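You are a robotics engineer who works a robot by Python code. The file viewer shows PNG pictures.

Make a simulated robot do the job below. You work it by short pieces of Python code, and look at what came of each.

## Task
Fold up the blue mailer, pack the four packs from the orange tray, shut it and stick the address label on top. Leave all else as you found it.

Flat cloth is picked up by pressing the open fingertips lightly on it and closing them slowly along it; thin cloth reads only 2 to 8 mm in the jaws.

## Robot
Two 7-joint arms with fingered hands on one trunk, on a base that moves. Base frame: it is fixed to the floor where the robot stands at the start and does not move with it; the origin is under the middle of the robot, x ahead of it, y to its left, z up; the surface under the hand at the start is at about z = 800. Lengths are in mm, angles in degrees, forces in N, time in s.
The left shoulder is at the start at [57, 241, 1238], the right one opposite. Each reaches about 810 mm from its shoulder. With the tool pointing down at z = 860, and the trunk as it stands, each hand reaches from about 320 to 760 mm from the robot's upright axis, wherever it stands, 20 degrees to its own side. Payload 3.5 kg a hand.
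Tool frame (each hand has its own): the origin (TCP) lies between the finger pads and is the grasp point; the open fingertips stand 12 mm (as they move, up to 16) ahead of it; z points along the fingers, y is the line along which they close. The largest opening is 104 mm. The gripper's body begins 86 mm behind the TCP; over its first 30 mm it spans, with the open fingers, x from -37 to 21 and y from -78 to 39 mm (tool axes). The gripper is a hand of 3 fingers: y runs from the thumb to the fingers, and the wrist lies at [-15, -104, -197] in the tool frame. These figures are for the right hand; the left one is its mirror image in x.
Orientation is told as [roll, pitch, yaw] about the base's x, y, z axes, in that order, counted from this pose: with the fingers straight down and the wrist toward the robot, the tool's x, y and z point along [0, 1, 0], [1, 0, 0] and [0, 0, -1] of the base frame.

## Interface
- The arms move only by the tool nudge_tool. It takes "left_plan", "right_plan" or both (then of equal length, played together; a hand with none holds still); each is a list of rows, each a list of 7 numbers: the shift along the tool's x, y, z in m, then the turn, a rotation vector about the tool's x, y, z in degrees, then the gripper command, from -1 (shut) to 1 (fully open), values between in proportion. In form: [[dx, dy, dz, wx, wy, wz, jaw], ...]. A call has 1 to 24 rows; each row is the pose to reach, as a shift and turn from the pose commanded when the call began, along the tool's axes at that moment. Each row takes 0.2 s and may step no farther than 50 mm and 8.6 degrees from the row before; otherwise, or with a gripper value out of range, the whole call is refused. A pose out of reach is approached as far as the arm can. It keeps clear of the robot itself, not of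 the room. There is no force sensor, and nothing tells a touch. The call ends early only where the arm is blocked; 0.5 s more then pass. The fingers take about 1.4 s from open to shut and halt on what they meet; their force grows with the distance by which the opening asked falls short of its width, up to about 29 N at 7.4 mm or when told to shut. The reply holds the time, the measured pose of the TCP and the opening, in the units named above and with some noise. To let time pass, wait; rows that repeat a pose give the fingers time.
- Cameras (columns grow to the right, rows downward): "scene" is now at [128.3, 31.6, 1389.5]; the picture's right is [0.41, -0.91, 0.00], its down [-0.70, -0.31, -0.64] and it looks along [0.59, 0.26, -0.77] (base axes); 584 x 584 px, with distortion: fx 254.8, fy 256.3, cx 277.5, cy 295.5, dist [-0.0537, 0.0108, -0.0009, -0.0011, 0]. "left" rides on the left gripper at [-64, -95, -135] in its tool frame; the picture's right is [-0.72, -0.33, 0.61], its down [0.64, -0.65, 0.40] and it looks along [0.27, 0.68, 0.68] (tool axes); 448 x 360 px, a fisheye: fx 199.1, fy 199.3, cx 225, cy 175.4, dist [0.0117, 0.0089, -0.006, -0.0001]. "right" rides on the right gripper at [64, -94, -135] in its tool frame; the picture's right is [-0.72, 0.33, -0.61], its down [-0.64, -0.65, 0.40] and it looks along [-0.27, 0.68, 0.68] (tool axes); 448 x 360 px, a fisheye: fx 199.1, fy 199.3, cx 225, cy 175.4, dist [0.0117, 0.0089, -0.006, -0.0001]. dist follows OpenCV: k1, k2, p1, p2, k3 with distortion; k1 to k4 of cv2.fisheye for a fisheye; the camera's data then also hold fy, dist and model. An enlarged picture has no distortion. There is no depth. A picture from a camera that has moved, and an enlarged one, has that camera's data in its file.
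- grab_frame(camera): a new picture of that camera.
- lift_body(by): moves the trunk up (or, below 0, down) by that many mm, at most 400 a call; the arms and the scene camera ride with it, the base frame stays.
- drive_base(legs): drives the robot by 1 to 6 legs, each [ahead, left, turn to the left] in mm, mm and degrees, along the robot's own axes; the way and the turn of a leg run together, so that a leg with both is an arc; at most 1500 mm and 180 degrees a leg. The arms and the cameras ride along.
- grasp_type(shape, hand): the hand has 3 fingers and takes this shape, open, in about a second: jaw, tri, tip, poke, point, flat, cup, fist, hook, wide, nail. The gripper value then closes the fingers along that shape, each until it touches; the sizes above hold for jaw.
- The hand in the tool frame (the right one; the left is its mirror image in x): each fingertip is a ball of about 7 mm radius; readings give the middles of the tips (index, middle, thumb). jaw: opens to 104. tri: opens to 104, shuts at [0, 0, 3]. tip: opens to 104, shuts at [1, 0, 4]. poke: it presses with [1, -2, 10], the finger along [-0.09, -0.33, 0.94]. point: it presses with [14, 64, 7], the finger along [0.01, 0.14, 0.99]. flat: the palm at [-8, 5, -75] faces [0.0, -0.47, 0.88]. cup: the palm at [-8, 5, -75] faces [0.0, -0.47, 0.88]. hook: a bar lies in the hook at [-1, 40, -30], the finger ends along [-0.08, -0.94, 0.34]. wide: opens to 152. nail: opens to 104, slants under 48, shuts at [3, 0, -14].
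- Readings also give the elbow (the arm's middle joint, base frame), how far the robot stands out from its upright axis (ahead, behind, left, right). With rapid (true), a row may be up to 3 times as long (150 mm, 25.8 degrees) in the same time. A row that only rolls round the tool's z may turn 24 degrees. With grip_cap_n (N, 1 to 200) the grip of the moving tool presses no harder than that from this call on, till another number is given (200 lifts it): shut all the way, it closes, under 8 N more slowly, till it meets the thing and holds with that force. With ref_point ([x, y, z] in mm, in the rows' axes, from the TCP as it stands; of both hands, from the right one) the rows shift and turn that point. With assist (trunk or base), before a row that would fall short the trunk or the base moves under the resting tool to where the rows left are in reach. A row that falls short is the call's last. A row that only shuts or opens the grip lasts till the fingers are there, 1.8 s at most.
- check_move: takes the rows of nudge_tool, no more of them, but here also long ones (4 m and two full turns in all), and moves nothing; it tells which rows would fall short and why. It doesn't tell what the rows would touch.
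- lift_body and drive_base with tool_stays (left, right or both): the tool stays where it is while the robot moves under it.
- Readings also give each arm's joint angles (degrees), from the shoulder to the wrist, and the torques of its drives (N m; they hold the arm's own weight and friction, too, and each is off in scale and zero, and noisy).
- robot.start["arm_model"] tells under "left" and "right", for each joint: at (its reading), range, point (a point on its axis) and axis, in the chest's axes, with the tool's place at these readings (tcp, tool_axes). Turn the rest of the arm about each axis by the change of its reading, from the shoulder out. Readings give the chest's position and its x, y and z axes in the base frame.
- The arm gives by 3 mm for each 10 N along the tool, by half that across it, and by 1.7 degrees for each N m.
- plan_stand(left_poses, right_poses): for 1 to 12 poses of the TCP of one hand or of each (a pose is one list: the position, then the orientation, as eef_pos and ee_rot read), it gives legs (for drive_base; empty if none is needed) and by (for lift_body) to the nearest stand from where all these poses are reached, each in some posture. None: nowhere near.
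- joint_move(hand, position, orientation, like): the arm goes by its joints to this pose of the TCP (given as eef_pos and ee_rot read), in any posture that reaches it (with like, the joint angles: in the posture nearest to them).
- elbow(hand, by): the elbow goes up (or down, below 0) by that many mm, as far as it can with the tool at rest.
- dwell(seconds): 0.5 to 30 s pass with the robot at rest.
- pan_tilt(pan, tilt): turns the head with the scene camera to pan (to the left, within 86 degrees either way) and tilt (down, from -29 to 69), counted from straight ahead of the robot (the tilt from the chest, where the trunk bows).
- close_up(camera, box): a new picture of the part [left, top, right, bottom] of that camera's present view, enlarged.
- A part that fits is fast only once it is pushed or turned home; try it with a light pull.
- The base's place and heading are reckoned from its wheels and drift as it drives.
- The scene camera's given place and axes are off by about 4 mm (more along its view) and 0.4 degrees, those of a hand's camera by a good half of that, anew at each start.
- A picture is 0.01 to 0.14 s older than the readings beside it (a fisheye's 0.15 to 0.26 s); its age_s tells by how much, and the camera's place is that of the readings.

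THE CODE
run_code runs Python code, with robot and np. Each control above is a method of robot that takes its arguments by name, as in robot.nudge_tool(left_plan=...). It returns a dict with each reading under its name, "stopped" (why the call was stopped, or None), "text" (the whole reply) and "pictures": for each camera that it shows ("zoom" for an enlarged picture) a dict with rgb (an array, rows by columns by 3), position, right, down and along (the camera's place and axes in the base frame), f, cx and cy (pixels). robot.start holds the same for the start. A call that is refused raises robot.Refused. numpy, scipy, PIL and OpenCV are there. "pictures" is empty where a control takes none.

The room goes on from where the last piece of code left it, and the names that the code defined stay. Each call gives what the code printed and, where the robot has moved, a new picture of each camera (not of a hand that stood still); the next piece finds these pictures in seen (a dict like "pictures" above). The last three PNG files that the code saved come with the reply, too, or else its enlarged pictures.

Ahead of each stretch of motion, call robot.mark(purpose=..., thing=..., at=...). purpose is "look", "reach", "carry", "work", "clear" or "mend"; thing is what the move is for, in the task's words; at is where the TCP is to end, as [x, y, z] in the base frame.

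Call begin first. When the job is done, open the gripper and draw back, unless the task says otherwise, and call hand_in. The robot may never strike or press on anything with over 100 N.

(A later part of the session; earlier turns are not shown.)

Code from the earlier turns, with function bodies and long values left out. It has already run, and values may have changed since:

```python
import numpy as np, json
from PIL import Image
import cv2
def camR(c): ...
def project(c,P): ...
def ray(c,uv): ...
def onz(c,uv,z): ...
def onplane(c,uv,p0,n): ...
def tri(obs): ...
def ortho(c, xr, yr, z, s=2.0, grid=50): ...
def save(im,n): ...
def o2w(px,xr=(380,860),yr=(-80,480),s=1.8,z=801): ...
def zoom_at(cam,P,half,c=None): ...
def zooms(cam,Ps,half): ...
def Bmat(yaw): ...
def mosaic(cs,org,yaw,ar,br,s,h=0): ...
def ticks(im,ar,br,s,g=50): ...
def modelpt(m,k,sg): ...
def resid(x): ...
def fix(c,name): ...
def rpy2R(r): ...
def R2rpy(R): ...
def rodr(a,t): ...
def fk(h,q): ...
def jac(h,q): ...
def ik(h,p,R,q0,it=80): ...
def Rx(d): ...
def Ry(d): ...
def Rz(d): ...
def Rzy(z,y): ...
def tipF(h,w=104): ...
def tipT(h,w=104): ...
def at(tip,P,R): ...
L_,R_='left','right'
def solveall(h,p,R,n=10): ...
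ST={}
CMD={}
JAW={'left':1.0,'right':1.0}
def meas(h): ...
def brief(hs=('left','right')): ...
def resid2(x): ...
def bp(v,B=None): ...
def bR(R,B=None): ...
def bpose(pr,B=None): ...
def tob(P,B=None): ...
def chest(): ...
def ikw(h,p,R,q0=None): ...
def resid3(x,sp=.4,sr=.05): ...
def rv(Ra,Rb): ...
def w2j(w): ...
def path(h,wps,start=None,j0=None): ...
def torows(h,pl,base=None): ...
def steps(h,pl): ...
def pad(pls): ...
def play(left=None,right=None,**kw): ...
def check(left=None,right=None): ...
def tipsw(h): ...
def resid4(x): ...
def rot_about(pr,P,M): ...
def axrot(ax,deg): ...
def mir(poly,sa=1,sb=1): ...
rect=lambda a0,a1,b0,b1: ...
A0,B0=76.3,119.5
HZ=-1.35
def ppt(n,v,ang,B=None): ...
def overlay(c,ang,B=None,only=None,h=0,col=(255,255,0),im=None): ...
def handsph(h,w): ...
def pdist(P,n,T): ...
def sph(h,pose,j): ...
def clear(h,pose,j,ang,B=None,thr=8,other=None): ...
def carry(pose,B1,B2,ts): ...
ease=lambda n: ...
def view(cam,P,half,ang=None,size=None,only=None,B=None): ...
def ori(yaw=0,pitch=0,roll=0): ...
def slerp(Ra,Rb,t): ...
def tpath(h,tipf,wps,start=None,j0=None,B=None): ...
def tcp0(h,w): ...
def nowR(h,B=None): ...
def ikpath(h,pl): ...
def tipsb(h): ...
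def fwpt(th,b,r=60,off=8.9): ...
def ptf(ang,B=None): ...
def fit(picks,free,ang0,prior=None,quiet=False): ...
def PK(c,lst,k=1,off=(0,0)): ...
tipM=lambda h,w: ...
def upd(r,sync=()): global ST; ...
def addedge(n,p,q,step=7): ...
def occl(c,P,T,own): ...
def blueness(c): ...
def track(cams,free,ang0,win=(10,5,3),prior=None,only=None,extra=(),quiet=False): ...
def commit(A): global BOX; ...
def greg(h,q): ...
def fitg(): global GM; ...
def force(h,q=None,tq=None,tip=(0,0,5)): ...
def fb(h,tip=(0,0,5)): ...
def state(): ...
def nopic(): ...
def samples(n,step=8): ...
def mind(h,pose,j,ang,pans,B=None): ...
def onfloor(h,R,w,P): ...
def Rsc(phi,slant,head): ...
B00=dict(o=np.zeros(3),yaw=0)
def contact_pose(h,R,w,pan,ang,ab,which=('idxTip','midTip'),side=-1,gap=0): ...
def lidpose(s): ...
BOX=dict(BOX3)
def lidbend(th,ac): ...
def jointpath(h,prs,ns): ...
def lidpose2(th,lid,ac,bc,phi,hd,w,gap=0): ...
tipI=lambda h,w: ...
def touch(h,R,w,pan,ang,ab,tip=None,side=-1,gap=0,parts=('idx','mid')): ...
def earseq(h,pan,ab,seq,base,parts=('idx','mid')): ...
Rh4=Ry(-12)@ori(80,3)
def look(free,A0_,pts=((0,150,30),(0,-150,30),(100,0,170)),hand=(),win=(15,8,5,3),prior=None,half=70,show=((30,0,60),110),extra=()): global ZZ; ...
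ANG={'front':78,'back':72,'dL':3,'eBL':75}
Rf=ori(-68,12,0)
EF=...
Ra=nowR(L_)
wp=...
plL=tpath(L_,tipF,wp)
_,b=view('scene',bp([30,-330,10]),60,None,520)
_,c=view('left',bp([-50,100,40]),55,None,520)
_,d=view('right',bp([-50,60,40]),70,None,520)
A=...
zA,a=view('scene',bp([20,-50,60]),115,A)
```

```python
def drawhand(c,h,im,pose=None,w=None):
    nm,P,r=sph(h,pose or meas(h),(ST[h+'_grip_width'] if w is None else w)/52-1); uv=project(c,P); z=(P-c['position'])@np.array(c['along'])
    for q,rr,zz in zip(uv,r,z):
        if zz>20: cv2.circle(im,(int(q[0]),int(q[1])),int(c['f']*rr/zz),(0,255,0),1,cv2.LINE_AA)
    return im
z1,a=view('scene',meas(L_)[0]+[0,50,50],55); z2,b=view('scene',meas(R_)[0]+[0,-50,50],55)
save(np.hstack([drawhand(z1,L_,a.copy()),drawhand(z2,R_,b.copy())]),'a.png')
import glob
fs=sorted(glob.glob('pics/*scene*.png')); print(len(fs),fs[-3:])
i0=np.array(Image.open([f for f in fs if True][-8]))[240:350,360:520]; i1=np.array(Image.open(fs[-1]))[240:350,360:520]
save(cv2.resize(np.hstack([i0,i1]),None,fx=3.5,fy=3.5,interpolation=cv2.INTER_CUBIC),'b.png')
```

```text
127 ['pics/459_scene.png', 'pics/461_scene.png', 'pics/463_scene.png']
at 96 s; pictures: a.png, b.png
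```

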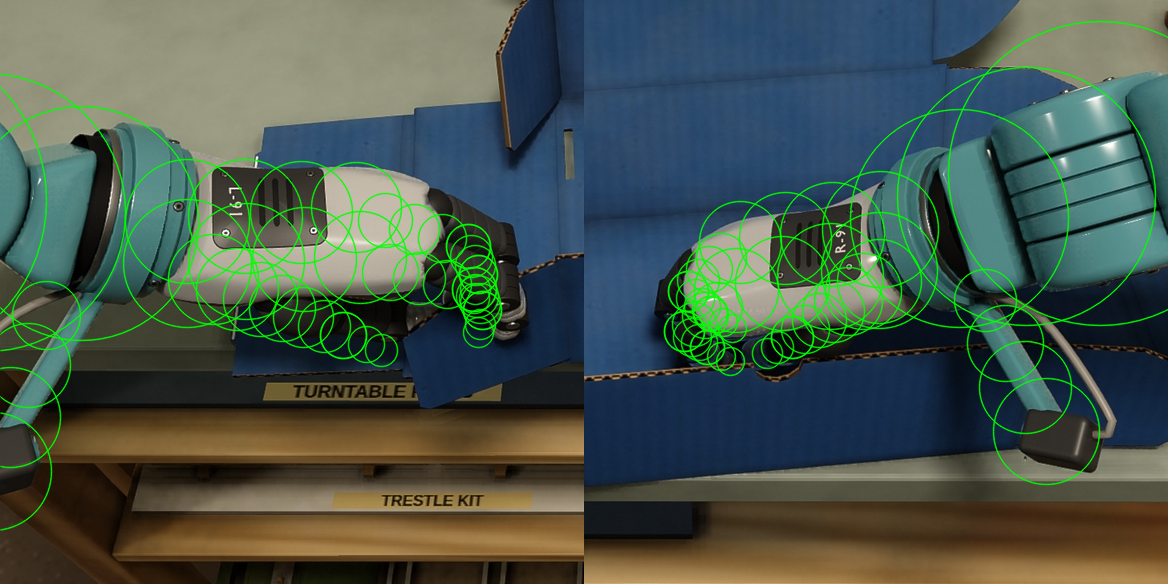

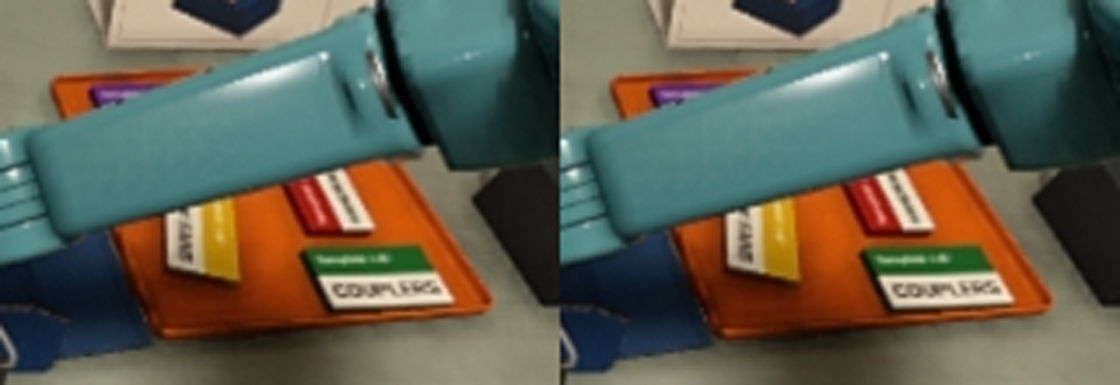

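```python
def handsph(h,w):
    s=1 if h==R_ else -1; f=w/104; out=[]
    def cap(nm,a,b,ra,rb,n):
        for t in np.linspace(0,1,n): p=(1-t)*np.array(a,float)+t*np.array(b,float); out.append((nm,p*[s,1,1],(1-t)*ra+t*rb))
    for nm,x,xm in (('idx',6,7),('mid',-11,-15)):
        tip=(x,7+52*f,3.5); dip=(x,21+44*f,-11-6*f); pip=((x+xm)/2,38+24*f,-34-8*f); mcp=(xm,26,-78)
        cap(nm+'Tip',tip,tip,7,7,1); cap(nm,np.array(tip)*.5+np.array(dip)*.5,dip,7,8.5,2); cap(nm,dip,pip,8.5,10,4); cap(nm,pip,mcp,10,11,4)
    tip=(0,-8-52*f,2); ip=(-1,-19-38*f,-18); cap('thTip',tip,tip,7.5,7.5,1); cap('th',np.array(tip)*.5+np.array(ip)*.5,ip,8,10,2); cap('th',ip,(-5,-45,-95),10,18,7)
    cap('palm',(2,15,-90),(0,-40,-120),18,22,4); cap('palm',(-16,15,-90),(-16,-40,-120),18,22,4)
    cap('wrist',(-15,-62,-141),(-15,-104,-197),35,52,3); cap('cam',(66,-100,-141),(20,-75,-150),20,12,4)
    return out
early=[f for f in fs if 60<int(f[5:8])<200][-1]; print(early)
i0=np.array(Image.open(early))[240:350,360:520]
save(cv2.resize(np.hstack([i0,i1]),None,fx=3,fy=3,interpolation=cv2.INTER_CUBIC),'b.png')
Ra=nowR(L_); c0=tob(CMD[L_][0])
plL=tpath(L_,tcp0,[(c0+[-8,22,6],Ra,36,2),(c0+[-26,62,34],Ra,36,3),(c0+[-50,80,52],Ra,36,2)])
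robot.mark(purpose="mend",thing="front left ear of the blue mailer",at=plL[-1][0].tolist())
play(plL,None); state(); print(ST['left_fingertips'])
A=look(['da','db','dyaw','front','back','lid','eBL','eFL'],{**A,'front':80,'eFL':-3,'tilt':0,'roll':0},pts=((0,100,30),(0,-200,30),(120,-50,170)),show=((20,-20,60),115),win=(20,10,5,3))
```

```text
pics/196_scene.png
left tcp [-101.8  192.6   97.1] err [ 0.6  0.6 -0.6] w 37.0 F [0.3 0.6 0.6] tips [[-104, 167, 99], [-87, 170, 101], [-105, 218, 86]] q [1, 52, -12, 123, 87, -59, -54]
right tcp [  6.7 -53.7  15.3] err [ 3.2  1.3 11.9] w 5.6 F [ -3.1  -1.8 -18.2] tips [[3, -43, 11], [19, -47, 14], [7, -63, 12]] q [93, 23, -135, 91, 38, 0, 30]
t 98.3 None
[[-5.9, 24.4, 4.3], [10.9, 25.0, 3.4], [-0.3, -27.4, 3.6]]
{'da': '28.5±0.2', 'db': '-60.6±0.3', 'dyaw': '1.0±0.1', 'front': '78.8±0.2', 'back': '61.3±0.4', 'lid': '-1.7±0.8', 'eBL': '70.8±0.3', 'eFL': '2.3±0.5'} [(101, 0.3), (37, 0.36), (115, 0.35)]
at 98 s; pictures: scene, left, b.png, a.png
```

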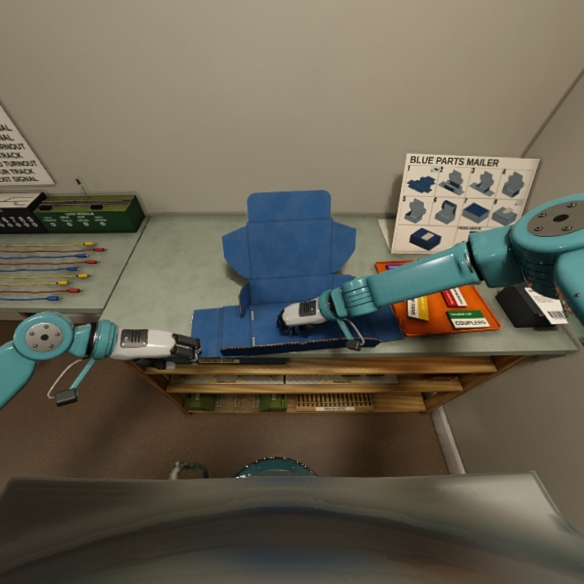

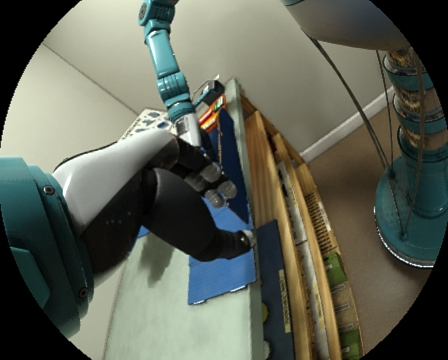

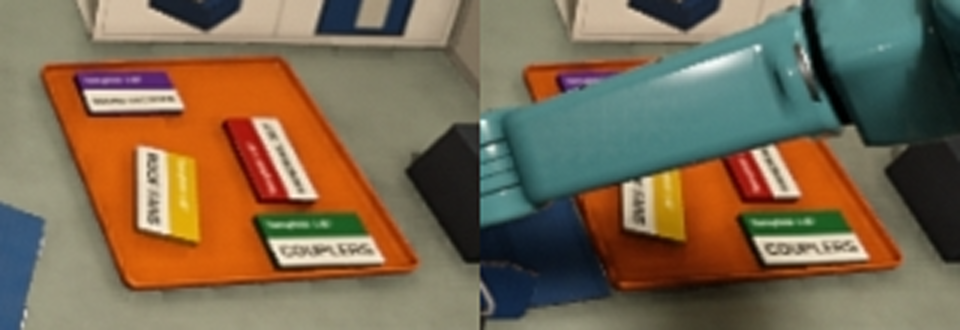

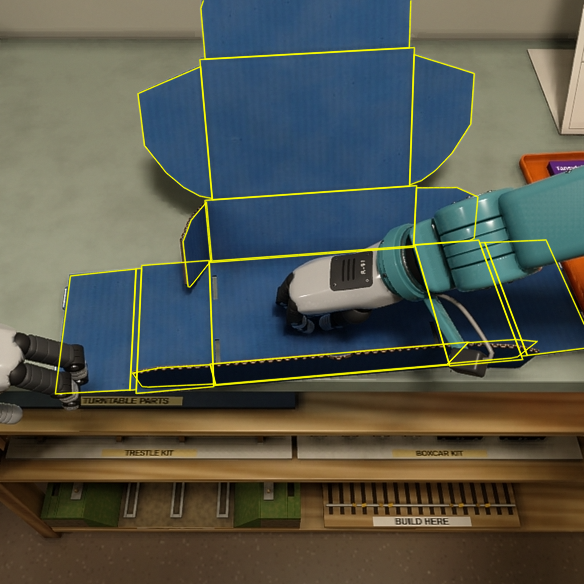

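```python
A=commit(A); ANG={'front':79,'back':61,'lid':-2,'dL':3,'eBL':71,'eFL':2}
EF=earseq(L_,'eFL',(-116,168),[(2,ori(-35,5),46,10,5,0),(25,ori(-40,5),42,0,3,4),(55,ori(-55,5),38,0,2,5),(85,ori(-72,5),34,0,3,1),(112,ori(-88,5),30,0,2,-4),(138,ori(-100,5),28,0,3,-10)],ANG,parts=('th',))
hp=onfloor(R_,Rh4,4,(0,-45))
for pr,w,n,A in EF: print(A['eFL'],(pr[0]+pr[1]@tipT(L_,w)).round(),clear(L_,bpose(pr),w2j(w),A,None,14,(*bpose(hp[:2]),w2j(4))))
Ra=nowR(L_); P0=EF[0][0][0]+EF[0][0][1]@tipT(L_,46)
wp=[(P0+[-10,14,72],slerp(Ra,EF[0][0][1],.85),48,5)]+[(pr[0]+pr[1]@tipT(L_,w),pr[1],w,n) for pr,w,n,A in EF]; wp[1]=(*wp[1][:3],4)
plL=tpath(L_,tipT,wp)
for i,(p,R,j) in enumerate(plL[:10]): print(i,clear(L_,(p,R),j,ANG,None,14))
plR=tpath(R_,tcp0,[(tob(CMD[R_][0])+[4,-6,24],slerp(nowR(R_),Rh4,.2),4,2),(hp[0]+[0,4,10],Rh4,4,4),(hp[0]+[0,0,-9],Rh4,4,2)])
check(plL,plR); ikpath(L_,plL); nopic()
```

```text
BOX [595.7 195.7 802.7] 1.25 edge a -85.1
2 [-102.  168.   34.] ['eFL:th 10']
25 [-68. 167.  40.] ['eFL:thTip 0']
55 [-44. 153.  42.] ['eFL:thTip 0']
85 [-34. 130.  46.] ['eFL:thTip -0']
112 [-38. 107.  50.] ['eFL:thTip -0']
138 [-53.  86.  50.] ['eFL:thTip 0']
0 []
1 []
2 []
3 []
4 []
5 []
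6 ['eFL:thTip 13']
7 ['eFL:th 13']
8 ['eFL:th 10']
9 ['eFL:th 2']
left steps [29.8  8.3] 22
right steps [18.3  0.2] 22
every row is in reach
left fingertips at the last pose, as now bent (base frame): [[528.0, 234.0, 855.0], [545.0, 232.0, 855.0], [542.0, 285.0, 852.0]]
right fingertips at the last pose, as now bent (base frame): [[598.0, 151.0, 801.0], [614.0, 147.0, 804.0], [602.0, 130.0, 802.0]]
left ik worst err 0 min margin 10 end q [53, 24, -65, 88, 81, -61, -47]
at 98 s; pictures: scene, n.png
```

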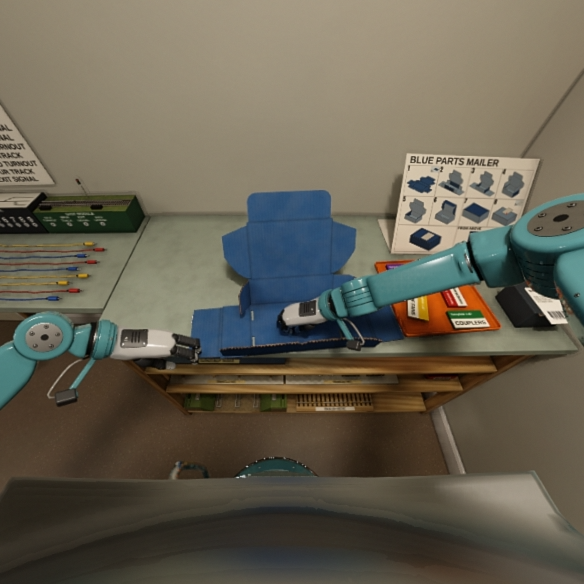

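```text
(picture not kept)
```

```python
def pinch_on(pan,ang,ab,down=(0,0,-1),side=1):
    M,t=ptf(ang,B00)[pan]; y=M[:,2]*side; z=np.array(down,float); z=z-y*(z@y); return M@np.array([*ab,HZ])+t,Rzy(z,y)
Pe,Rpe=pinch_on('eBL',ANG,(120,166),down=(0.15,0,-1)); print(Pe,R2rpy(Rpe),np.linalg.norm(rv(nowR(L_),Rpe)))
plL=tpath(L_,tcp0,[(Pe+[-25,14,62],slerp(nowR(L_),Rpe,.85),42,5),(Pe-Rpe[:,2]*20,Rpe,36,2),(Pe,Rpe,30,2)])
for i,(p,R,j) in enumerate(plL): print(i,clear(L_,(p,R),j,ANG,None,14,(*meas(R_),JAW[R_])))
for th in (75,88):
    A={**ANG,'back':th}; P2,R2=pinch_on('eBL',A,(120,166),down=(0.3,0,-1)); print(th,P2.round(),clear(L_,bpose((P2,R2)),-1,A,None,12))
check(plL,None); nopic()
```

```text
[ 57.54356903 133.42494186  59.01143223] [   8.33252695   -9.08146149 -106.75997505] 24.174889754799427
0 []
1 []
2 []
3 []
4 []
5 []
6 []
7 []
8 ['eBL:idxTip 14']
75 [ 43. 133.  53.] ['eBL:midTip -1']
88 [ 32. 133.  44.] ['eBL:idxTip -1']
left steps [54.8  4.1] 9
every row is in reach
left fingertips at the last pose, as now bent (base frame): [[639.0, 306.0, 861.0], [655.0, 302.0, 864.0], [658.0, 354.0, 855.0]]
at 98 s; pictures: scene, n.png
```

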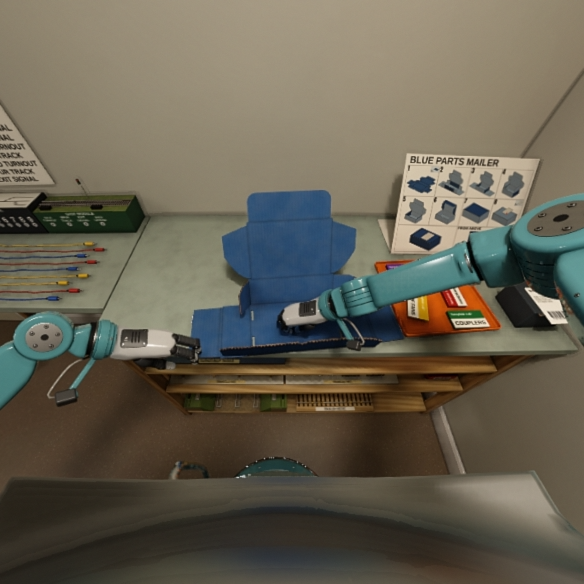

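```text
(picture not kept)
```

```python
Pe,Rpe=pinch_on('eBL',ANG,(120,166),down=(0.08,0,-1))
plL=tpath(L_,tcp0,[(Pe+[-25,14,62],slerp(nowR(L_),Rpe,.85),42,7),(Pe-Rpe[:,2]*20,Rpe,36,2),(Pe,Rpe,30,2)]); plL+=[(*plL[-1][:2],-1.0)]
robot.mark(purpose="mend",thing="blue mailer",at=plL[-1][0].tolist())
plR=[(*CMD[R_],JAW[R_])]*6+tpath(R_,tcp0,[(tob(CMD[R_][0])+[4,-6,24],None,4,3)])
play(plL,plR); print(ST['left_grip_width'])
plL=tpath(L_,tcp0,[(Pe+[-26,40,0],Rpe,None,6)]); plL=[(p,R,-1.0) for p,R,j in plL]
play(plL,None); state()
A=look(['da','db','dyaw','front','back','lid','eBL','eFL'],{**ANG,'da':-15,'db':32,'dyaw':3},pts=((0,150,30),(0,-180,30),(120,0,170)),show=((20,0,60),115),win=(25,12,6,3))
```

```text
0.0
left tcp [ 32.5 174.   58.7] err [ 1.   0.6 -0.3] w 0.0 F [-0.4 -0.1 -0.2] tips [[26, 170, 55], [39, 168, 57], [33, 181, 56]] q [48, 23, -37, 68, 84, -82, -82]
right tcp [-19.3   0.3  28. ] err [1.6 0.2 0.6] w 3.9 F [ 0.2 -1.2  0.3] tips [[-23, 11, 24], [-6, 7, 27], [-20, -9, 24]] q [97, 23, -138, 93, 39, 1, 31]
t 104.5 None
{'da': '-17.3±0.2', 'db': '38.9±0.3', 'dyaw': '3.6±0.0', 'front': '78.9±0.2', 'back': '60.2±0.6', 'lid': '-0.7±1.1', 'eBL': '73.0±0.4', 'eFL': '2.1±0.6'} [(96, 0.41), (57, 0.36), (71, 0.62)]
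at 104 s; pictures: scene, right, left, a.png
```

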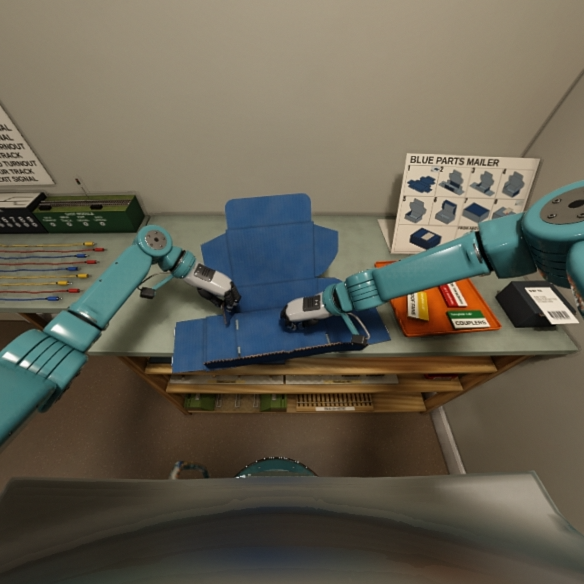

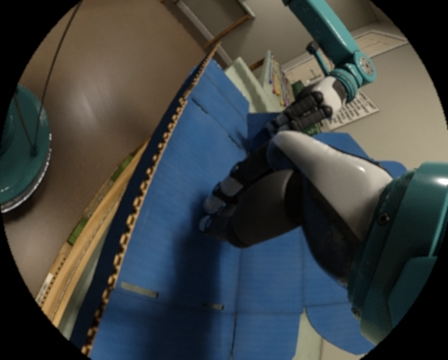

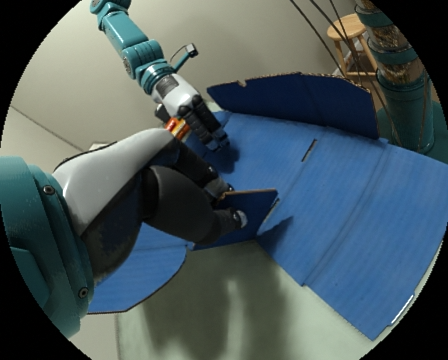

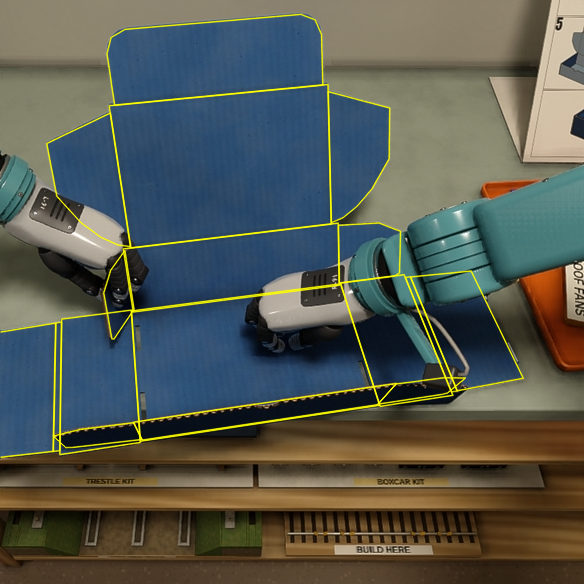

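```python
A=commit(A); ANG={'front':79,'back':60.5,'lid':-1,'dL':3,'eBL':73,'eFL':2}
hp=onfloor(R_,Rh4,4,(0,-45))
plR=tpath(R_,tcp0,[(hp[0]+[0,0,4],Rh4,4,2),(hp[0]+[0,0,-9],Rh4,4,2)])
hb=bp([A0,0,HZ]); axb=bR(np.eye(3))@np.array([0,-1,0.])
plL=[(*CMD[L_],-1.0)]*3+[(*rot_about(CMD[L_],hb,axrot(axb,29*t)),-1.0) for t in ease(6)]
plL+=[(*plL[-1][:2],w2j(24))]
robot.mark(purpose="mend",thing="back wall of the blue mailer",at=plL[-1][0].tolist())
play(plL,plR)
ANG['back']=72
EF=earseq(L_,'eFL',(-116,168),[(2,ori(-40,5),46,10,4,0),(25,ori(-44,5),42,0,3,4),(55,ori(-57,5),38,0,2,5),(85,ori(-72,5),34,0,3,1),(112,ori(-88,5),30,0,2,-4),(138,ori(-100,5),28,0,3,-10)],ANG,parts=('th',))
Ra=nowR(L_); P0=EF[0][0][0]+EF[0][0][1]@tipT(L_,46); Pn=tob(CMD[L_][0]+CMD[L_][1]@tipT(L_,24)); print(Pn,np.linalg.norm(rv(Ra,EF[0][0][1])))
wp=[(Pn+[-30,6,50],slerp(Ra,EF[0][0][1],.25),34,3),(P0+[-8,6,70],slerp(Ra,EF[0][0][1],.85),48,7),(P0,EF[0][0][1],46,4)]
plL=tpath(L_,tipT,wp)
for i,(p,R,j) in enumerate(plL): print(i,clear(L_,(p,R),j,ANG,None,12),end='')
play(plL,None); state()
A=look(['da','db','dyaw','front','back','lid','eBL','eFL'],ANG,hand=[('left',(-80,150,40),70)],show=((0,80,60),90),win=(15,8,5,3))
```

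```text
BOX [577.6 234.2 802.7] 4.9 edge a -64.1
[ 38.77693826 148.85381056  41.094811  ] 77.29158470168312
0 ['eBL:thTip 5']1 ['eBL:thTip 10']2 []3 []4 []5 []6 []7 []8 []9 []10 []11 []12 []13 ['eFL:th 10']left tcp [-81.1 149.4  38.4] err [-1.5  0.4 -0.2] w 46.8 F [-0.   1.   1.2] tips [[-62, 125, 37], [-51, 139, 37], [-104, 169, 32]] q [-2, 21, -24, 129, 15, -70, 2]
right tcp [  4.1 -54.3  14.4] err [ 0.5  0.8 12.5] w 4.3 F [  2.7   1.5 -23.7] tips [[1, -44, 10], [17, -47, 13], [3, -64, 11]] q [97, 20, -144, 85, 38, 11, 32]
t 111.2 None
{'da': '-0.5±0.2', 'db': '0.7±0.2', 'dyaw': '0.3±0.0', 'front': '79.0±0.2', 'back': '72.6±0.3', 'lid': '-2.0±0.5', 'eBL': '71.6±0.3', 'eFL': '0.4±0.8'} [(83, 0.28), (63, 0.36), (110, 0.2), (22, 0.38)]
at 111 s; pictures: scene, right, left, a.png
```

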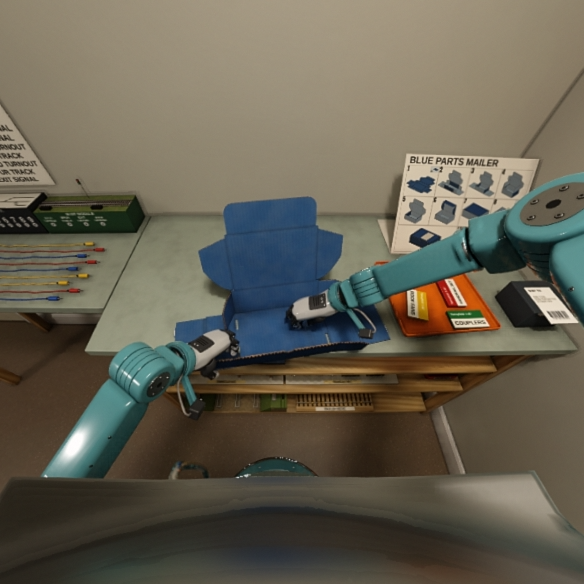

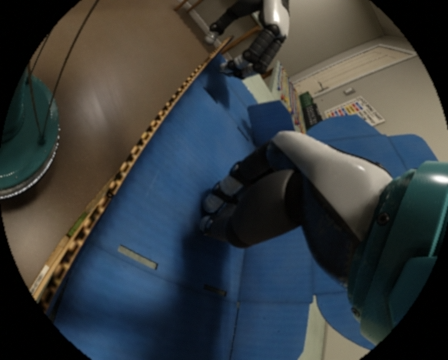

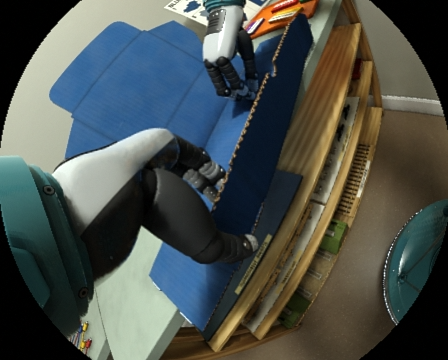

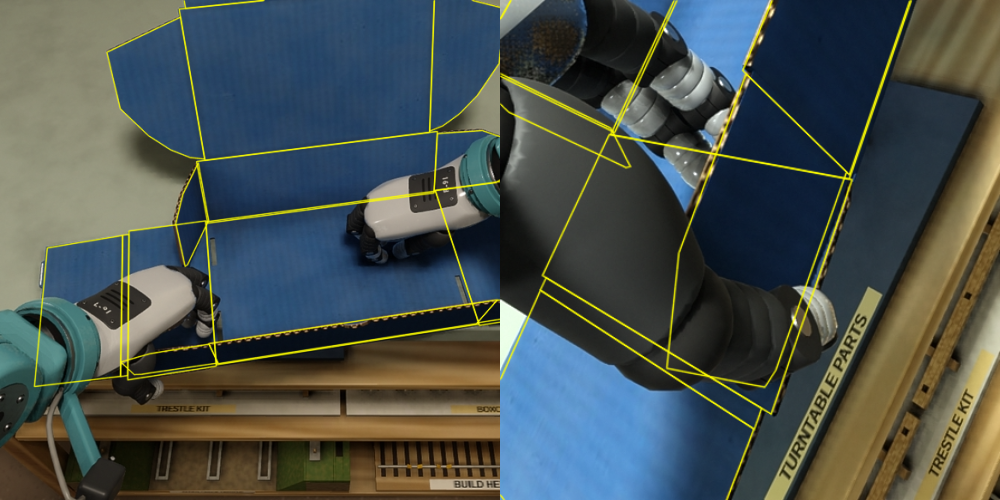

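```python
A=commit(A); ANG={'front':79,'back':72.6,'lid':-2,'dL':3,'eBL':71.6,'eFL':1}
seq=[(25,ori(-44,5),42,166,3,4),(55,ori(-57,5),38,165,2,5),(85,ori(-72,5),34,165,3,3),(112,ori(-88,5),30,168,2,2),(136,ori(-100,5),28,172,3,1)]
EF=[earseq(L_,'eFL',(-116,bb),[(e,R,w,0,n,dw)],ANG,parts=('th',))[0] for e,R,w,bb,n,dw in seq]
for pr,w,n,A in EF: print(A['eFL'],(pr[0]+pr[1]@tipT(L_,w)).round(),clear(L_,bpose(pr),w2j(w),A,None,14,(*meas(R_),w2j(4))))
plL=tpath(L_,tipT,[(pr[0]+pr[1]@tipT(L_,w),pr[1],w,n) for pr,w,n,A in EF])
robot.mark(purpose="work",thing="front left ear of the blue mailer",at=plL[-1][0].tolist())
play(plL,None); state()
A=look(['da','db','dyaw','front','back','eBL','eFL'],{**ANG,'eFL':132},hand=[('left',(-60,90,40),70)],show=((-20,80,40),70),win=(15,8,5,3))
```

```text
BOX [577.  234.9 802.7] 5.17 edge a -63.4
25 [-68. 165.  40.] ['eFL:thTip -0']
55 [-47. 152.  42.] ['eFL:thTip -0']
85 [-36. 130.  44.] ['eFL:thTip -0']
112 [-33. 107.  46.] ['eFL:thTip 0']
136 [-40.  84.  45.] ['eFL:thTip -0']
left tcp [-43.7  62.8  50.4] err [-0.1 -0.5  1.1] w 27.3 F [ 0.4 -2.1 -1.5] tips [[-54, 42, 48], [-36, 40, 48], [-40, 83, 45]] q [34, 20, -39, 96, 65, -78, -51]
right tcp [  5.7 -55.8  13.7] err [ 1.9 -0.  11.8] w 4.3 F [  3.5   3.7 -25. ] tips [[2, -45, 9], [19, -49, 13], [4, -65, 10]] q [97, 20, -144, 85, 38, 11, 32]
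t 115.0 None
{'da': '-0.1±0.2', 'db': '-0.2±0.2', 'dyaw': '0.1±0.0', 'front': '75.7±0.2', 'back': '72.4±0.2', 'eBL': '71.3±0.9', 'eFL': '136.5±0.6'} [(53, 0.44), (65, 0.38), (82, 0.22), (26, 0.74)]
at 115 s; pictures: scene, left, a.png
```

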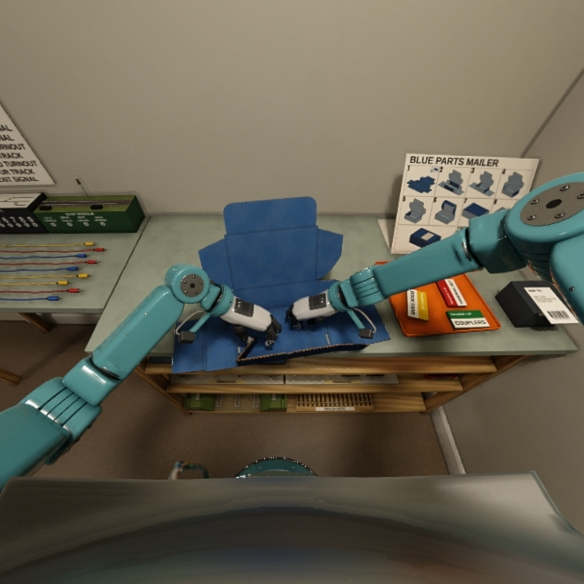

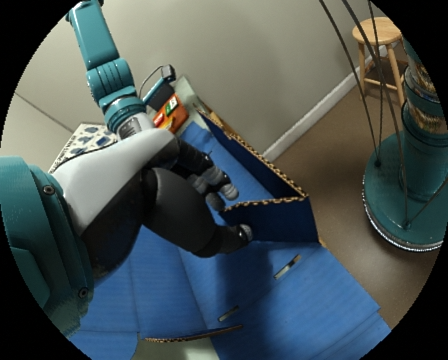

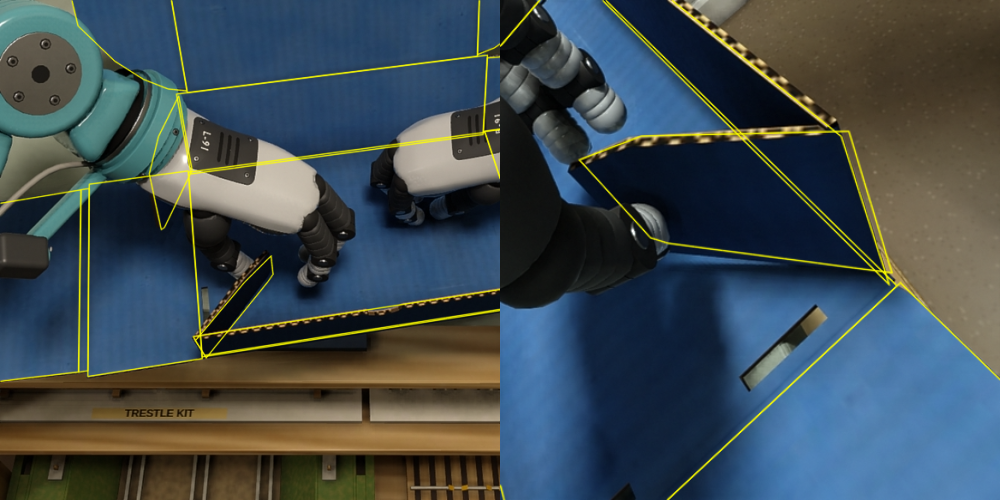

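```python
A=commit(A); ANG={'front':77,'back':72.5,'lid':-2,'dL':3,'eBL':71.5,'eFL':72}
seq=[(110,ori(-93,5),30,174,2,3),(85,ori(-88,5),32,177,2,4),(60,ori(-85,5),36,176,2,3)]
EF=[earseq(L_,'eFL',(-116,bb),[(e,R,w,0,n,dw)],ANG,parts=('th',))[0] for e,R,w,bb,n,dw in seq]
pl1=tpath(L_,tipT,[(pr[0]+pr[1]@tipT(L_,w),pr[1],w,n) for pr,w,n,A in EF])
def sideR(sg,tilt,pitch,yaw=90): return Ry(-tilt)@ori(-yaw*sg,pitch)
def sideseq(h,S,seq,base):
    sg=1 if S=='L' else -1; out=[]
    for th,ph,ac,s,tilt,pit,w,gap,n in seq:
        A={**base,'o'+S:th,'s'+S:ph/2,'i'+S:ph/2}
        if th>60: A['eF'+S]=A['eB'+S]=max(base['eF'+S],min(th,92))
        out.append((touch(h,sideR(sg,tilt,pit),w,'i'+S,A,(ac,sg*(202+s)),gap=gap),w,n,A))
    return out
SL=sideseq(L_,'L',[(0,0,-52,46,56,0,57,9,3),(12,6,-50,46,54,2,57,0,3),(30,18,-48,47,50,8,57,0,2),(48,29,-46,48,44,15,57,0,2),(68,33,-42,48,34,21,57,0,3),(91,35,-32,48,18,22,57,0,3),(93,65,-16,50,7,22,57,0,3),(91,98,-3,52,0,20,57,0,3)],ANG)
for pr,w,n,A in SL: print(A['oL'],A['sL']*2,(pr[0]+pr[1]@tipF(L_,w)).round(),(pr[0]+pr[1]@tipT(L_,w)).round(),clear(L_,bpose(pr),w2j(w),A,None,10,(*meas(R_),w2j(4))))
st=pl1[-1]; Ra=Rz(BOX['yaw']).T@st[1]; Pn=tob(st[0]+st[1]@tipF(L_,36)); (p0_,Rs0),w0=SL[0][:2]; P0=p0_+Rs0@tipF(L_,57); print(Pn,P0)
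pl2=tpath(L_,tipF,[(Pn+[-2,6,52],slerp(Ra,Rs0,.08),40,3),([-85,205,75],slerp(Ra,Rs0,.5),52,4),([-108,P0[1],10],slerp(Ra,Rs0,.9),57,4),([-92,P0[1],P0[2]-2],Rs0,57,3),(P0,Rs0,57,3)],start=st[:2],j0=st[2])
for i,(p,R,j) in enumerate(pl2): print(i,clear(L_,(p,R),j,ANG,None,12),end='')
check(pl1+pl2,None); ikpath(L_,pl1+pl2); nopic()
```

```text
BOX [576.8 234.7 802.7] 5.23 edge a -63.3
0 0.0 [-52. 248. -52.] [-55. 320. -53.] ['iL:mid 9']
12 6.0 [-50. 258. -13.] [-51. 329. -15.] ['iL:mid 0']
30 18.0 [-48. 253.  48.] [-43. 324.  40.] ['iL:mid 0']
48 29.0 [-46. 204. 103.] [-36. 274.  89.] ['iL:mid 0']
68 33.0 [-42. 149. 125.] [-31. 217. 103.] ['iL:idx -0']
91 35.0 [-32.  96. 125.] [-27. 163. 101.] ['iL:idxTip -0']
93 65.0 [-16.  69. 107.] [-15. 136.  82.] ['iL:idxTip -0']
91 98.0 [-3. 61. 79.] [ -6. 128.  56.] ['eFL:thTip 8', 'oL:thTip 2', 'iL:idxTip 0']
[-30.89946209 103.98938035  48.69649709] [-52.         248.         -51.70922552]
0 ['eFL:thTip 12']1 []2 []3 []4 []5 []6 []7 []8 []9 []10 []11 []12 []13 []14 []15 []16 ['iL:mid 9']left steps [37.3  5.9] 23
every row is in reach
left fingertips at the last pose, as now bent (base frame): [[497.0, 490.0, 744.0], [507.0, 491.0, 758.0], [496.0, 532.0, 750.0]]
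left ik worst err 0 min margin 8 end q [6, 60, -63, 104, -86, -22, 61]
at 115 s; pictures: scene, n.png
```

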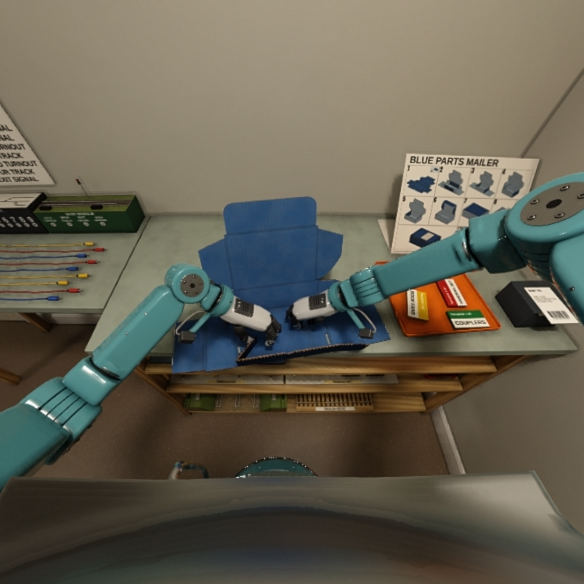

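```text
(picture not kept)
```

```python
robot.mark(purpose="reach",thing="left side wall of the blue mailer",at=pl2[-1][0].tolist())
play(pl1+pl2,None); state()
A=look(['da','db','dyaw','front','back','eBL','eFL','oL'],ANG,hand=[('left',(-50,220,0),70)],show=((-20,130,20),80),win=(15,8,5,3))
```

```text
left tcp [-56.7 282.5 -52.6] err [-0.4 -1.  -0.8] w 57.0 F [0.5 0.  0.1] tips [[-57, 248, -61], [-48, 248, -45], [-54, 320, -54]] q [-17, 46, -27, 104, 26, 2, -66]
right tcp [  5.8 -55.6  13.4] err [ 1.9 -0.  11.5] w 5.7 F [  2.5   2.4 -23. ] tips [[3, -45, 9], [19, -49, 12], [5, -65, 10]] q [97, 19, -144, 85, 38, 12, 32]
t 120.2 None
{'da': '-0.5±0.2', 'db': '-0.2±0.2', 'dyaw': '0.1±0.1', 'front': '75.9±0.2', 'back': '72.3±0.2', 'eBL': '71.4±0.3', 'eFL': '72.0±15.0', 'oL': '1.2±0.3'} [(91, 0.18), (65, 0.37), (110, 0.2)]
at 120 s; pictures: scene, left, a.png
```

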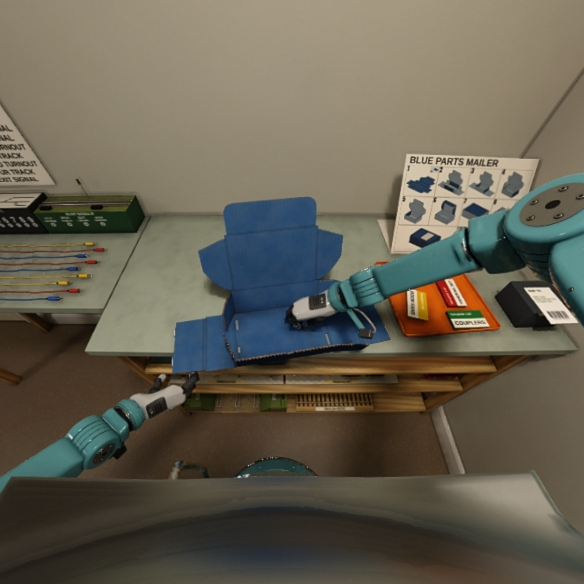

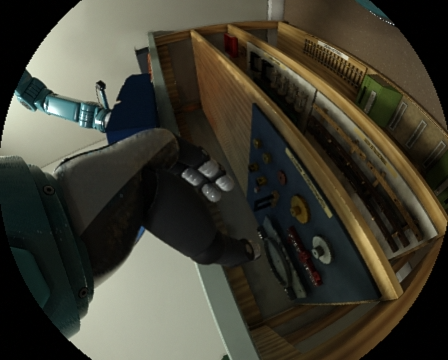

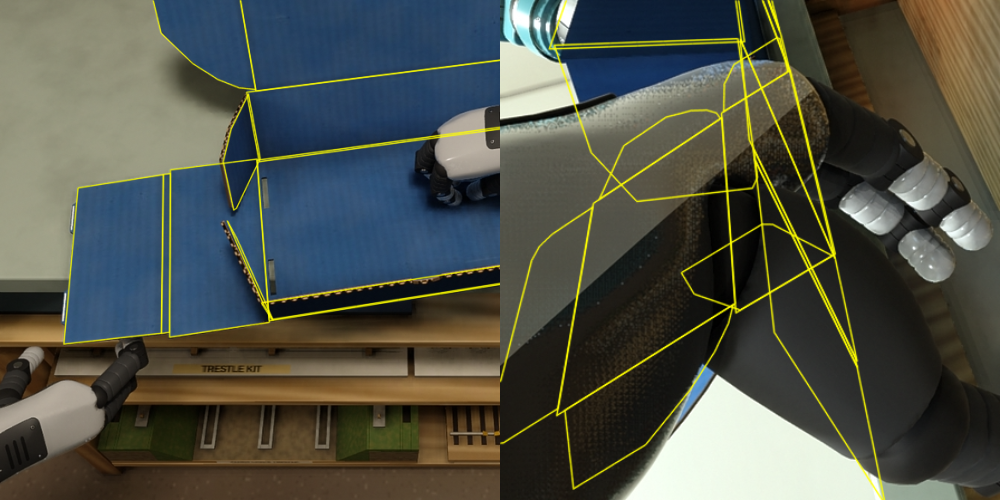

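```python
A['oL']=0; A['eFL']=70; A=commit(A); ANG={'front':76,'back':72.3,'lid':-2,'dL':3,'eBL':71.4,'eFL':70}
def runseq(h,S): return tpath(h,tipF,[(pr[0]+pr[1]@tipF(h,w),pr[1],w,n) for pr,w,n,A in S])
plL=runseq(L_,SL[1:5])
robot.mark(purpose="work",thing="left side wall of the blue mailer",at=bp([0,113,27]).tolist())
play(plL,None); state()
A=look(['da','db','dyaw','front','back','eBL','oL','sL'],{**ANG,'oL':66,'sL':16,'iL':16},hand=[('left',(-20,140,70),90)],show=((-10,120,60),70),win=(20,10,5,3))
```

```text
BOX [576.3 234.5 802.7] 5.32 edge a -62.8
left tcp [-39.6 182.3 114.6] err [-0.8 -1.6 -0.8] w 57.8 F [ 0.2 -0.9 -0.5] tips [[-50, 148, 118], [-35, 149, 128], [-30, 216, 102]] q [40, 70, -69, 125, 84, -12, -68]
right tcp [  6.2 -55.4  13.7] err [ 1.8  0.1 11.8] w 4.2 F [  2.9   3.1 -24.6] tips [[3, -45, 9], [19, -49, 13], [6, -65, 10]] q [98, 20, -144, 86, 38, 11, 32]
t 122.5 None
{'da': '-0.3±0.2', 'db': '-0.5±0.3', 'dyaw': '0.1±0.1', 'front': '69.7±1.1', 'back': '66.0±0.3', 'eBL': '65.3±0.9', 'oL': '79.6±0.4', 'sL': '-5.8±1.2'} [(27, 0.37), (37, 0.15), (102, 0.61), (38, 0.92)]
at 123 s; pictures: scene, left, a.png
```

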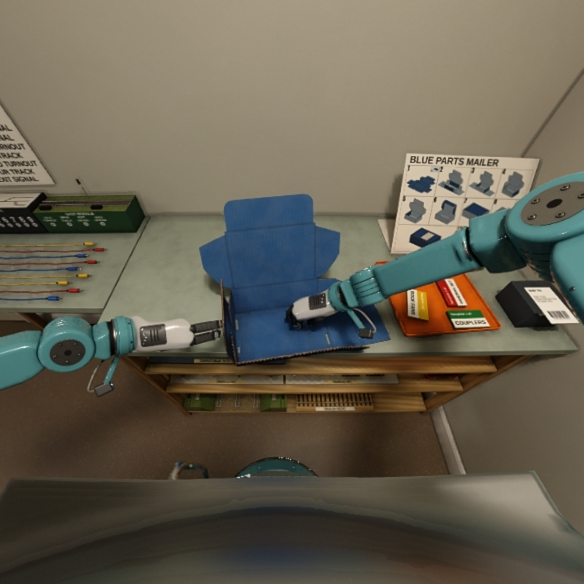

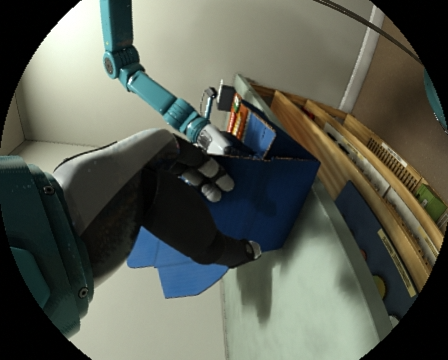

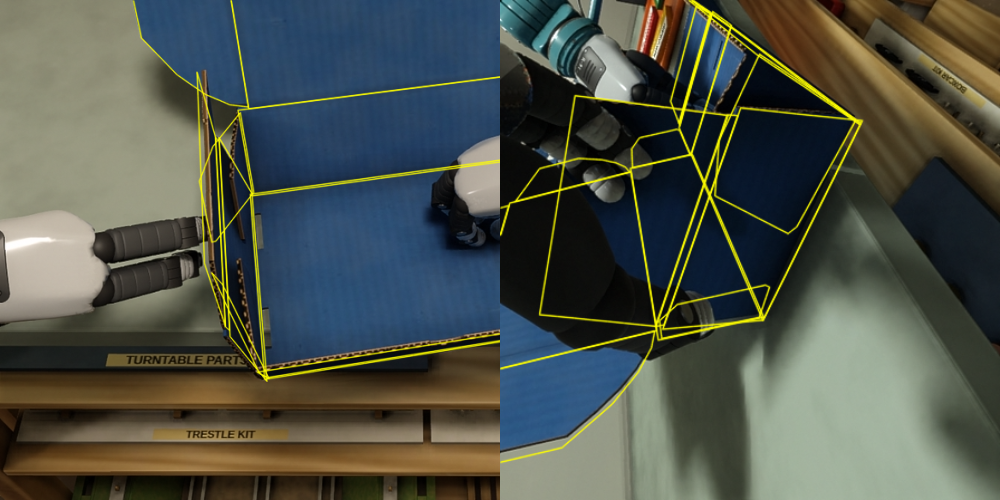

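```python
ANG={'front':70,'back':66,'lid':-2,'dL':3,'eBL':84,'eFL':84}
plL=runseq(L_,SL[5:7])
play(plL,None); state()
zA,a=view('scene',bp([0,95,60]),48); zC,c=view('left',bp([0,100,70]),85,None,584); zR,b=view('right',bp([0,90,60]),70,None,584)
save(np.hstack([a,c,b]),'a.png')
```

```text
left tcp [-17.  103.1  98.8] err [ 0.2 -0.2  1.8] w 59.6 F [ 1.3 -2.1 -3. ] tips [[-24, 68, 109], [-8, 68, 110], [-15, 136, 82]] q [49, 49, -67, 105, 100, -34, -58]
right tcp [  6.1 -55.   13.8] err [ 1.7  0.5 11.9] w 3.6 F [  2.9   2.4 -24.6] tips [[3, -44, 10], [19, -48, 13], [5, -65, 10]] q [98, 20, -144, 86, 38, 11, 32]
t 124.4 None
at 124 s; pictures: scene, left, a.png
```

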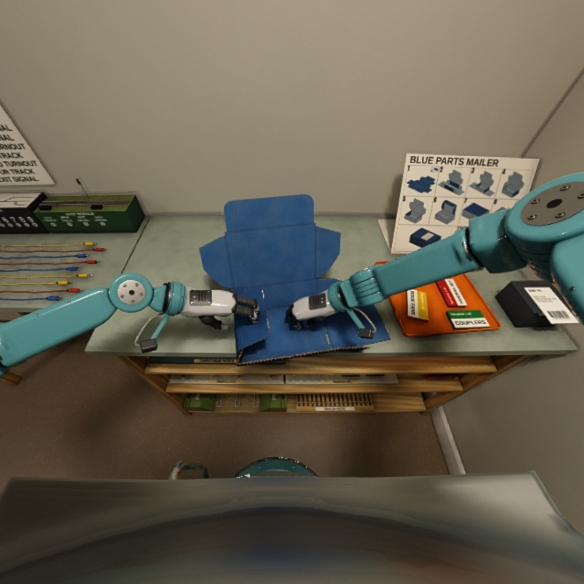

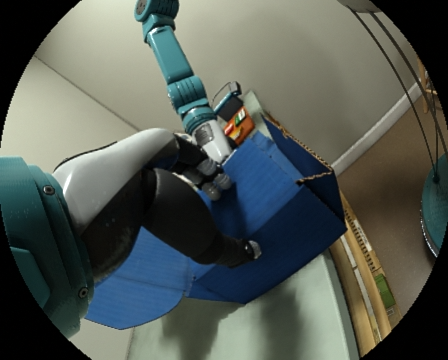

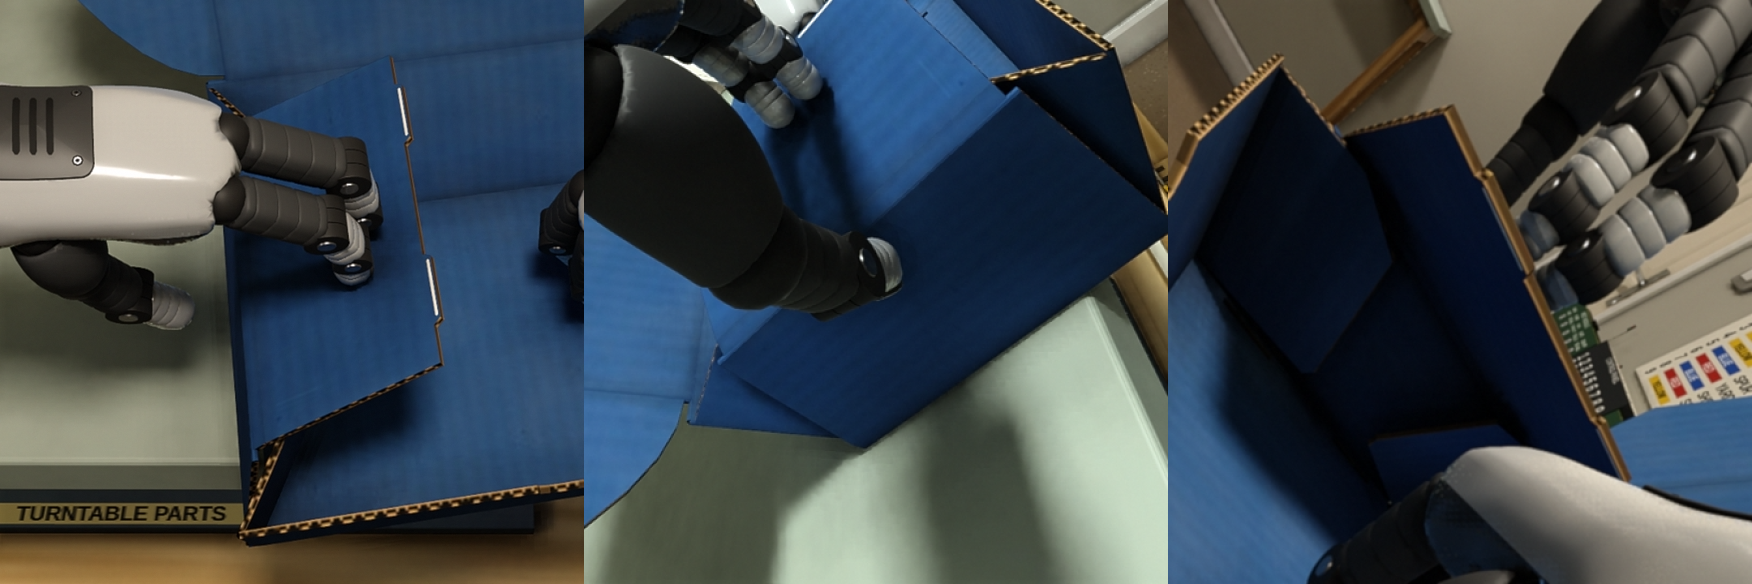

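```python
pk=PK(zA,[((391,58),'iL',(70.5,274.7,-2.7)),((441,365),'iL',(-70.5,274.7,-2.7)),((257,447),'iL',(-73.3,202,-2.7)),((243,541),'front',(-150.8,117.7,-1.3)),((207,78),'back',(151.5,117.7,-1.3))])+PK(zC,[((1017,90),'oL',(-77.5,195.8,-2.7)),((722,362),'oL',(77.5,195.8,-2.7)),((865,447),'oL',(77.5,119.5,-2.7)),((1112,50),'front',(-150.8,117.7,-1.3))],584/448,(584,0))+PK(zR,[((1280,60),'front',(-150.8,117.7,-1)),((1392,265),'eFL',(-133,189.4)),((1312,372),'eFL',(-81,188)),((1450,108),'iL',(-70.5,274.7,-1.3)),((1370,440),'eBL',(81,188))],584/448,(1168,0))
A=fit(pk,['da','db','front','back','eFL','eBL','oL','sL','iL'],{**ANG,'oL':95,'sL':30,'iL':30,'eFL':100,'eBL':100},prior={'da':1,'db':1,'sL':20,'iL':20})
A2=track([view('scene',bp(p),70)[0] for p in ((0,100,30),(0,-150,30),(120,0,170))],['da','db','dyaw','front','back','lid'],A)
def eartop(A,S):
    return [tob(ppt(e+S,(sa*a,(1 if S=='L' else -1)*b,HZ),A)).round(1).tolist() for e,sa in(('eF',-1),('eB',1)) for a,b in((146,164),(133,189.4))]
print(eartop(A,'L'),tob(ppt('iL',(0,202,0),A)).round(1)); nopic()
```

```text
{'da': '-0.5±0.5', 'db': '-1.0±0.6', 'front': '69.6±0.6', 'back': '66.3±1.0', 'eFL': '115.6±2.0', 'eBL': '114.3±1.1', 'oL': '98.3±1.0', 'sL': '9.8±13.9', 'iL': '46.3±13.7'}
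res [0.9 0.1 2.5 1.3 2.5 2.2 1.1 1.8 2.1 0.4 1.  1.3 0.7 0.5]
{'da': '0.2±0.3', 'db': '-0.4±0.2', 'dyaw': '0.0±0.1', 'front': '69.6±15.0', 'back': '67.4±0.5', 'lid': '-2.4±0.8'} [(31, 0.26), (41, 0.3), (99, 0.37)]
[[-61.9, 96.7, 78.5], [-35.9, 85.8, 74.3], [65.2, 97.7, 79.4], [38.7, 87.3, 76.8]] [ -0.5 105.1  78.8]
at 124 s; pictures: n.png
```

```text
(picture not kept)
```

```python
ANG={'front':70,'back':66.5,'lid':-2,'dL':3,'eBL':97,'eFL':97,'oL':92,'sL':25,'iL':52}
prL=touch(L_,sideR(1,3,22),57,'iL',ANG,(-6,202+47)); print((prL[0]+prL[1]@tipF(L_,57)).round(),(prL[0]+prL[1]@tipT(L_,57)).round())
plL=tpath(L_,tipF,[(prL[0]+prL[1]@tipF(L_,57),prL[1],57,3)]); Lh=plL[-1]
Rn=ori(22,0,32); Ra=nowR(R_); Pn=tob(CMD[R_][0]+CMD[R_][1]@tipT(R_,4)); print(np.linalg.norm(rv(Ra,Rn)))
Pw=lambda th,gap=0: np.array(fwpt(th,-22,58,8.9+gap))
wp=[(Pn+[-4,0,45],slerp(Ra,Rn,.15),10,3),([-50,-48,100],slerp(Ra,Rn,.55),30,4),([-112,-30,96],slerp(Ra,Rn,.9),42,4),(Pw(70,11)+[0,0,6],Rn,42,3),(Pw(80),Rn,42,2),(Pw(91),Rn,42,2)]
pl1=tpath(R_,tipT,wp)
for i,(p,R,j) in enumerate(pl1): print(i,clear(R_,(p,R),j,ANG,None,12,Lh),end='')
check([Lh]*len(pl1),pl1); ikpath(R_,pl1); nopic()
```

```text
[-6. 70. 98.] [ -7. 136.  73.]
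70.45213030403565
0 ['base:thTip 7', 'table:thTip 10']1 []2 []3 []4 []5 []6 []7 []8 []9 []10 []11 ['front:thTip 12']12 ['front:th 5']13 ['front:th 3']14 ['front:th -5']15 ['front:thTip -8']16 ['front:thTip -2']17 ['front:thTip 3']left steps [13.  4.] 18
right steps [21.9  7. ] 18
every row is in reach
left fingertips at the last pose, as now bent (base frame): [[556.0, 300.0, 902.0], [573.0, 302.0, 901.0], [557.0, 369.0, 875.0]]
right fingertips at the last pose, as now bent (base frame): [[526.0, 227.0, 862.0], [533.0, 214.0, 853.0], [512.0, 213.0, 860.0]]
right ik worst err 0 min margin 9 end q [38, 37, -57, 105, 59, -46, 29]
at 124 s; pictures: scene, n.png
```

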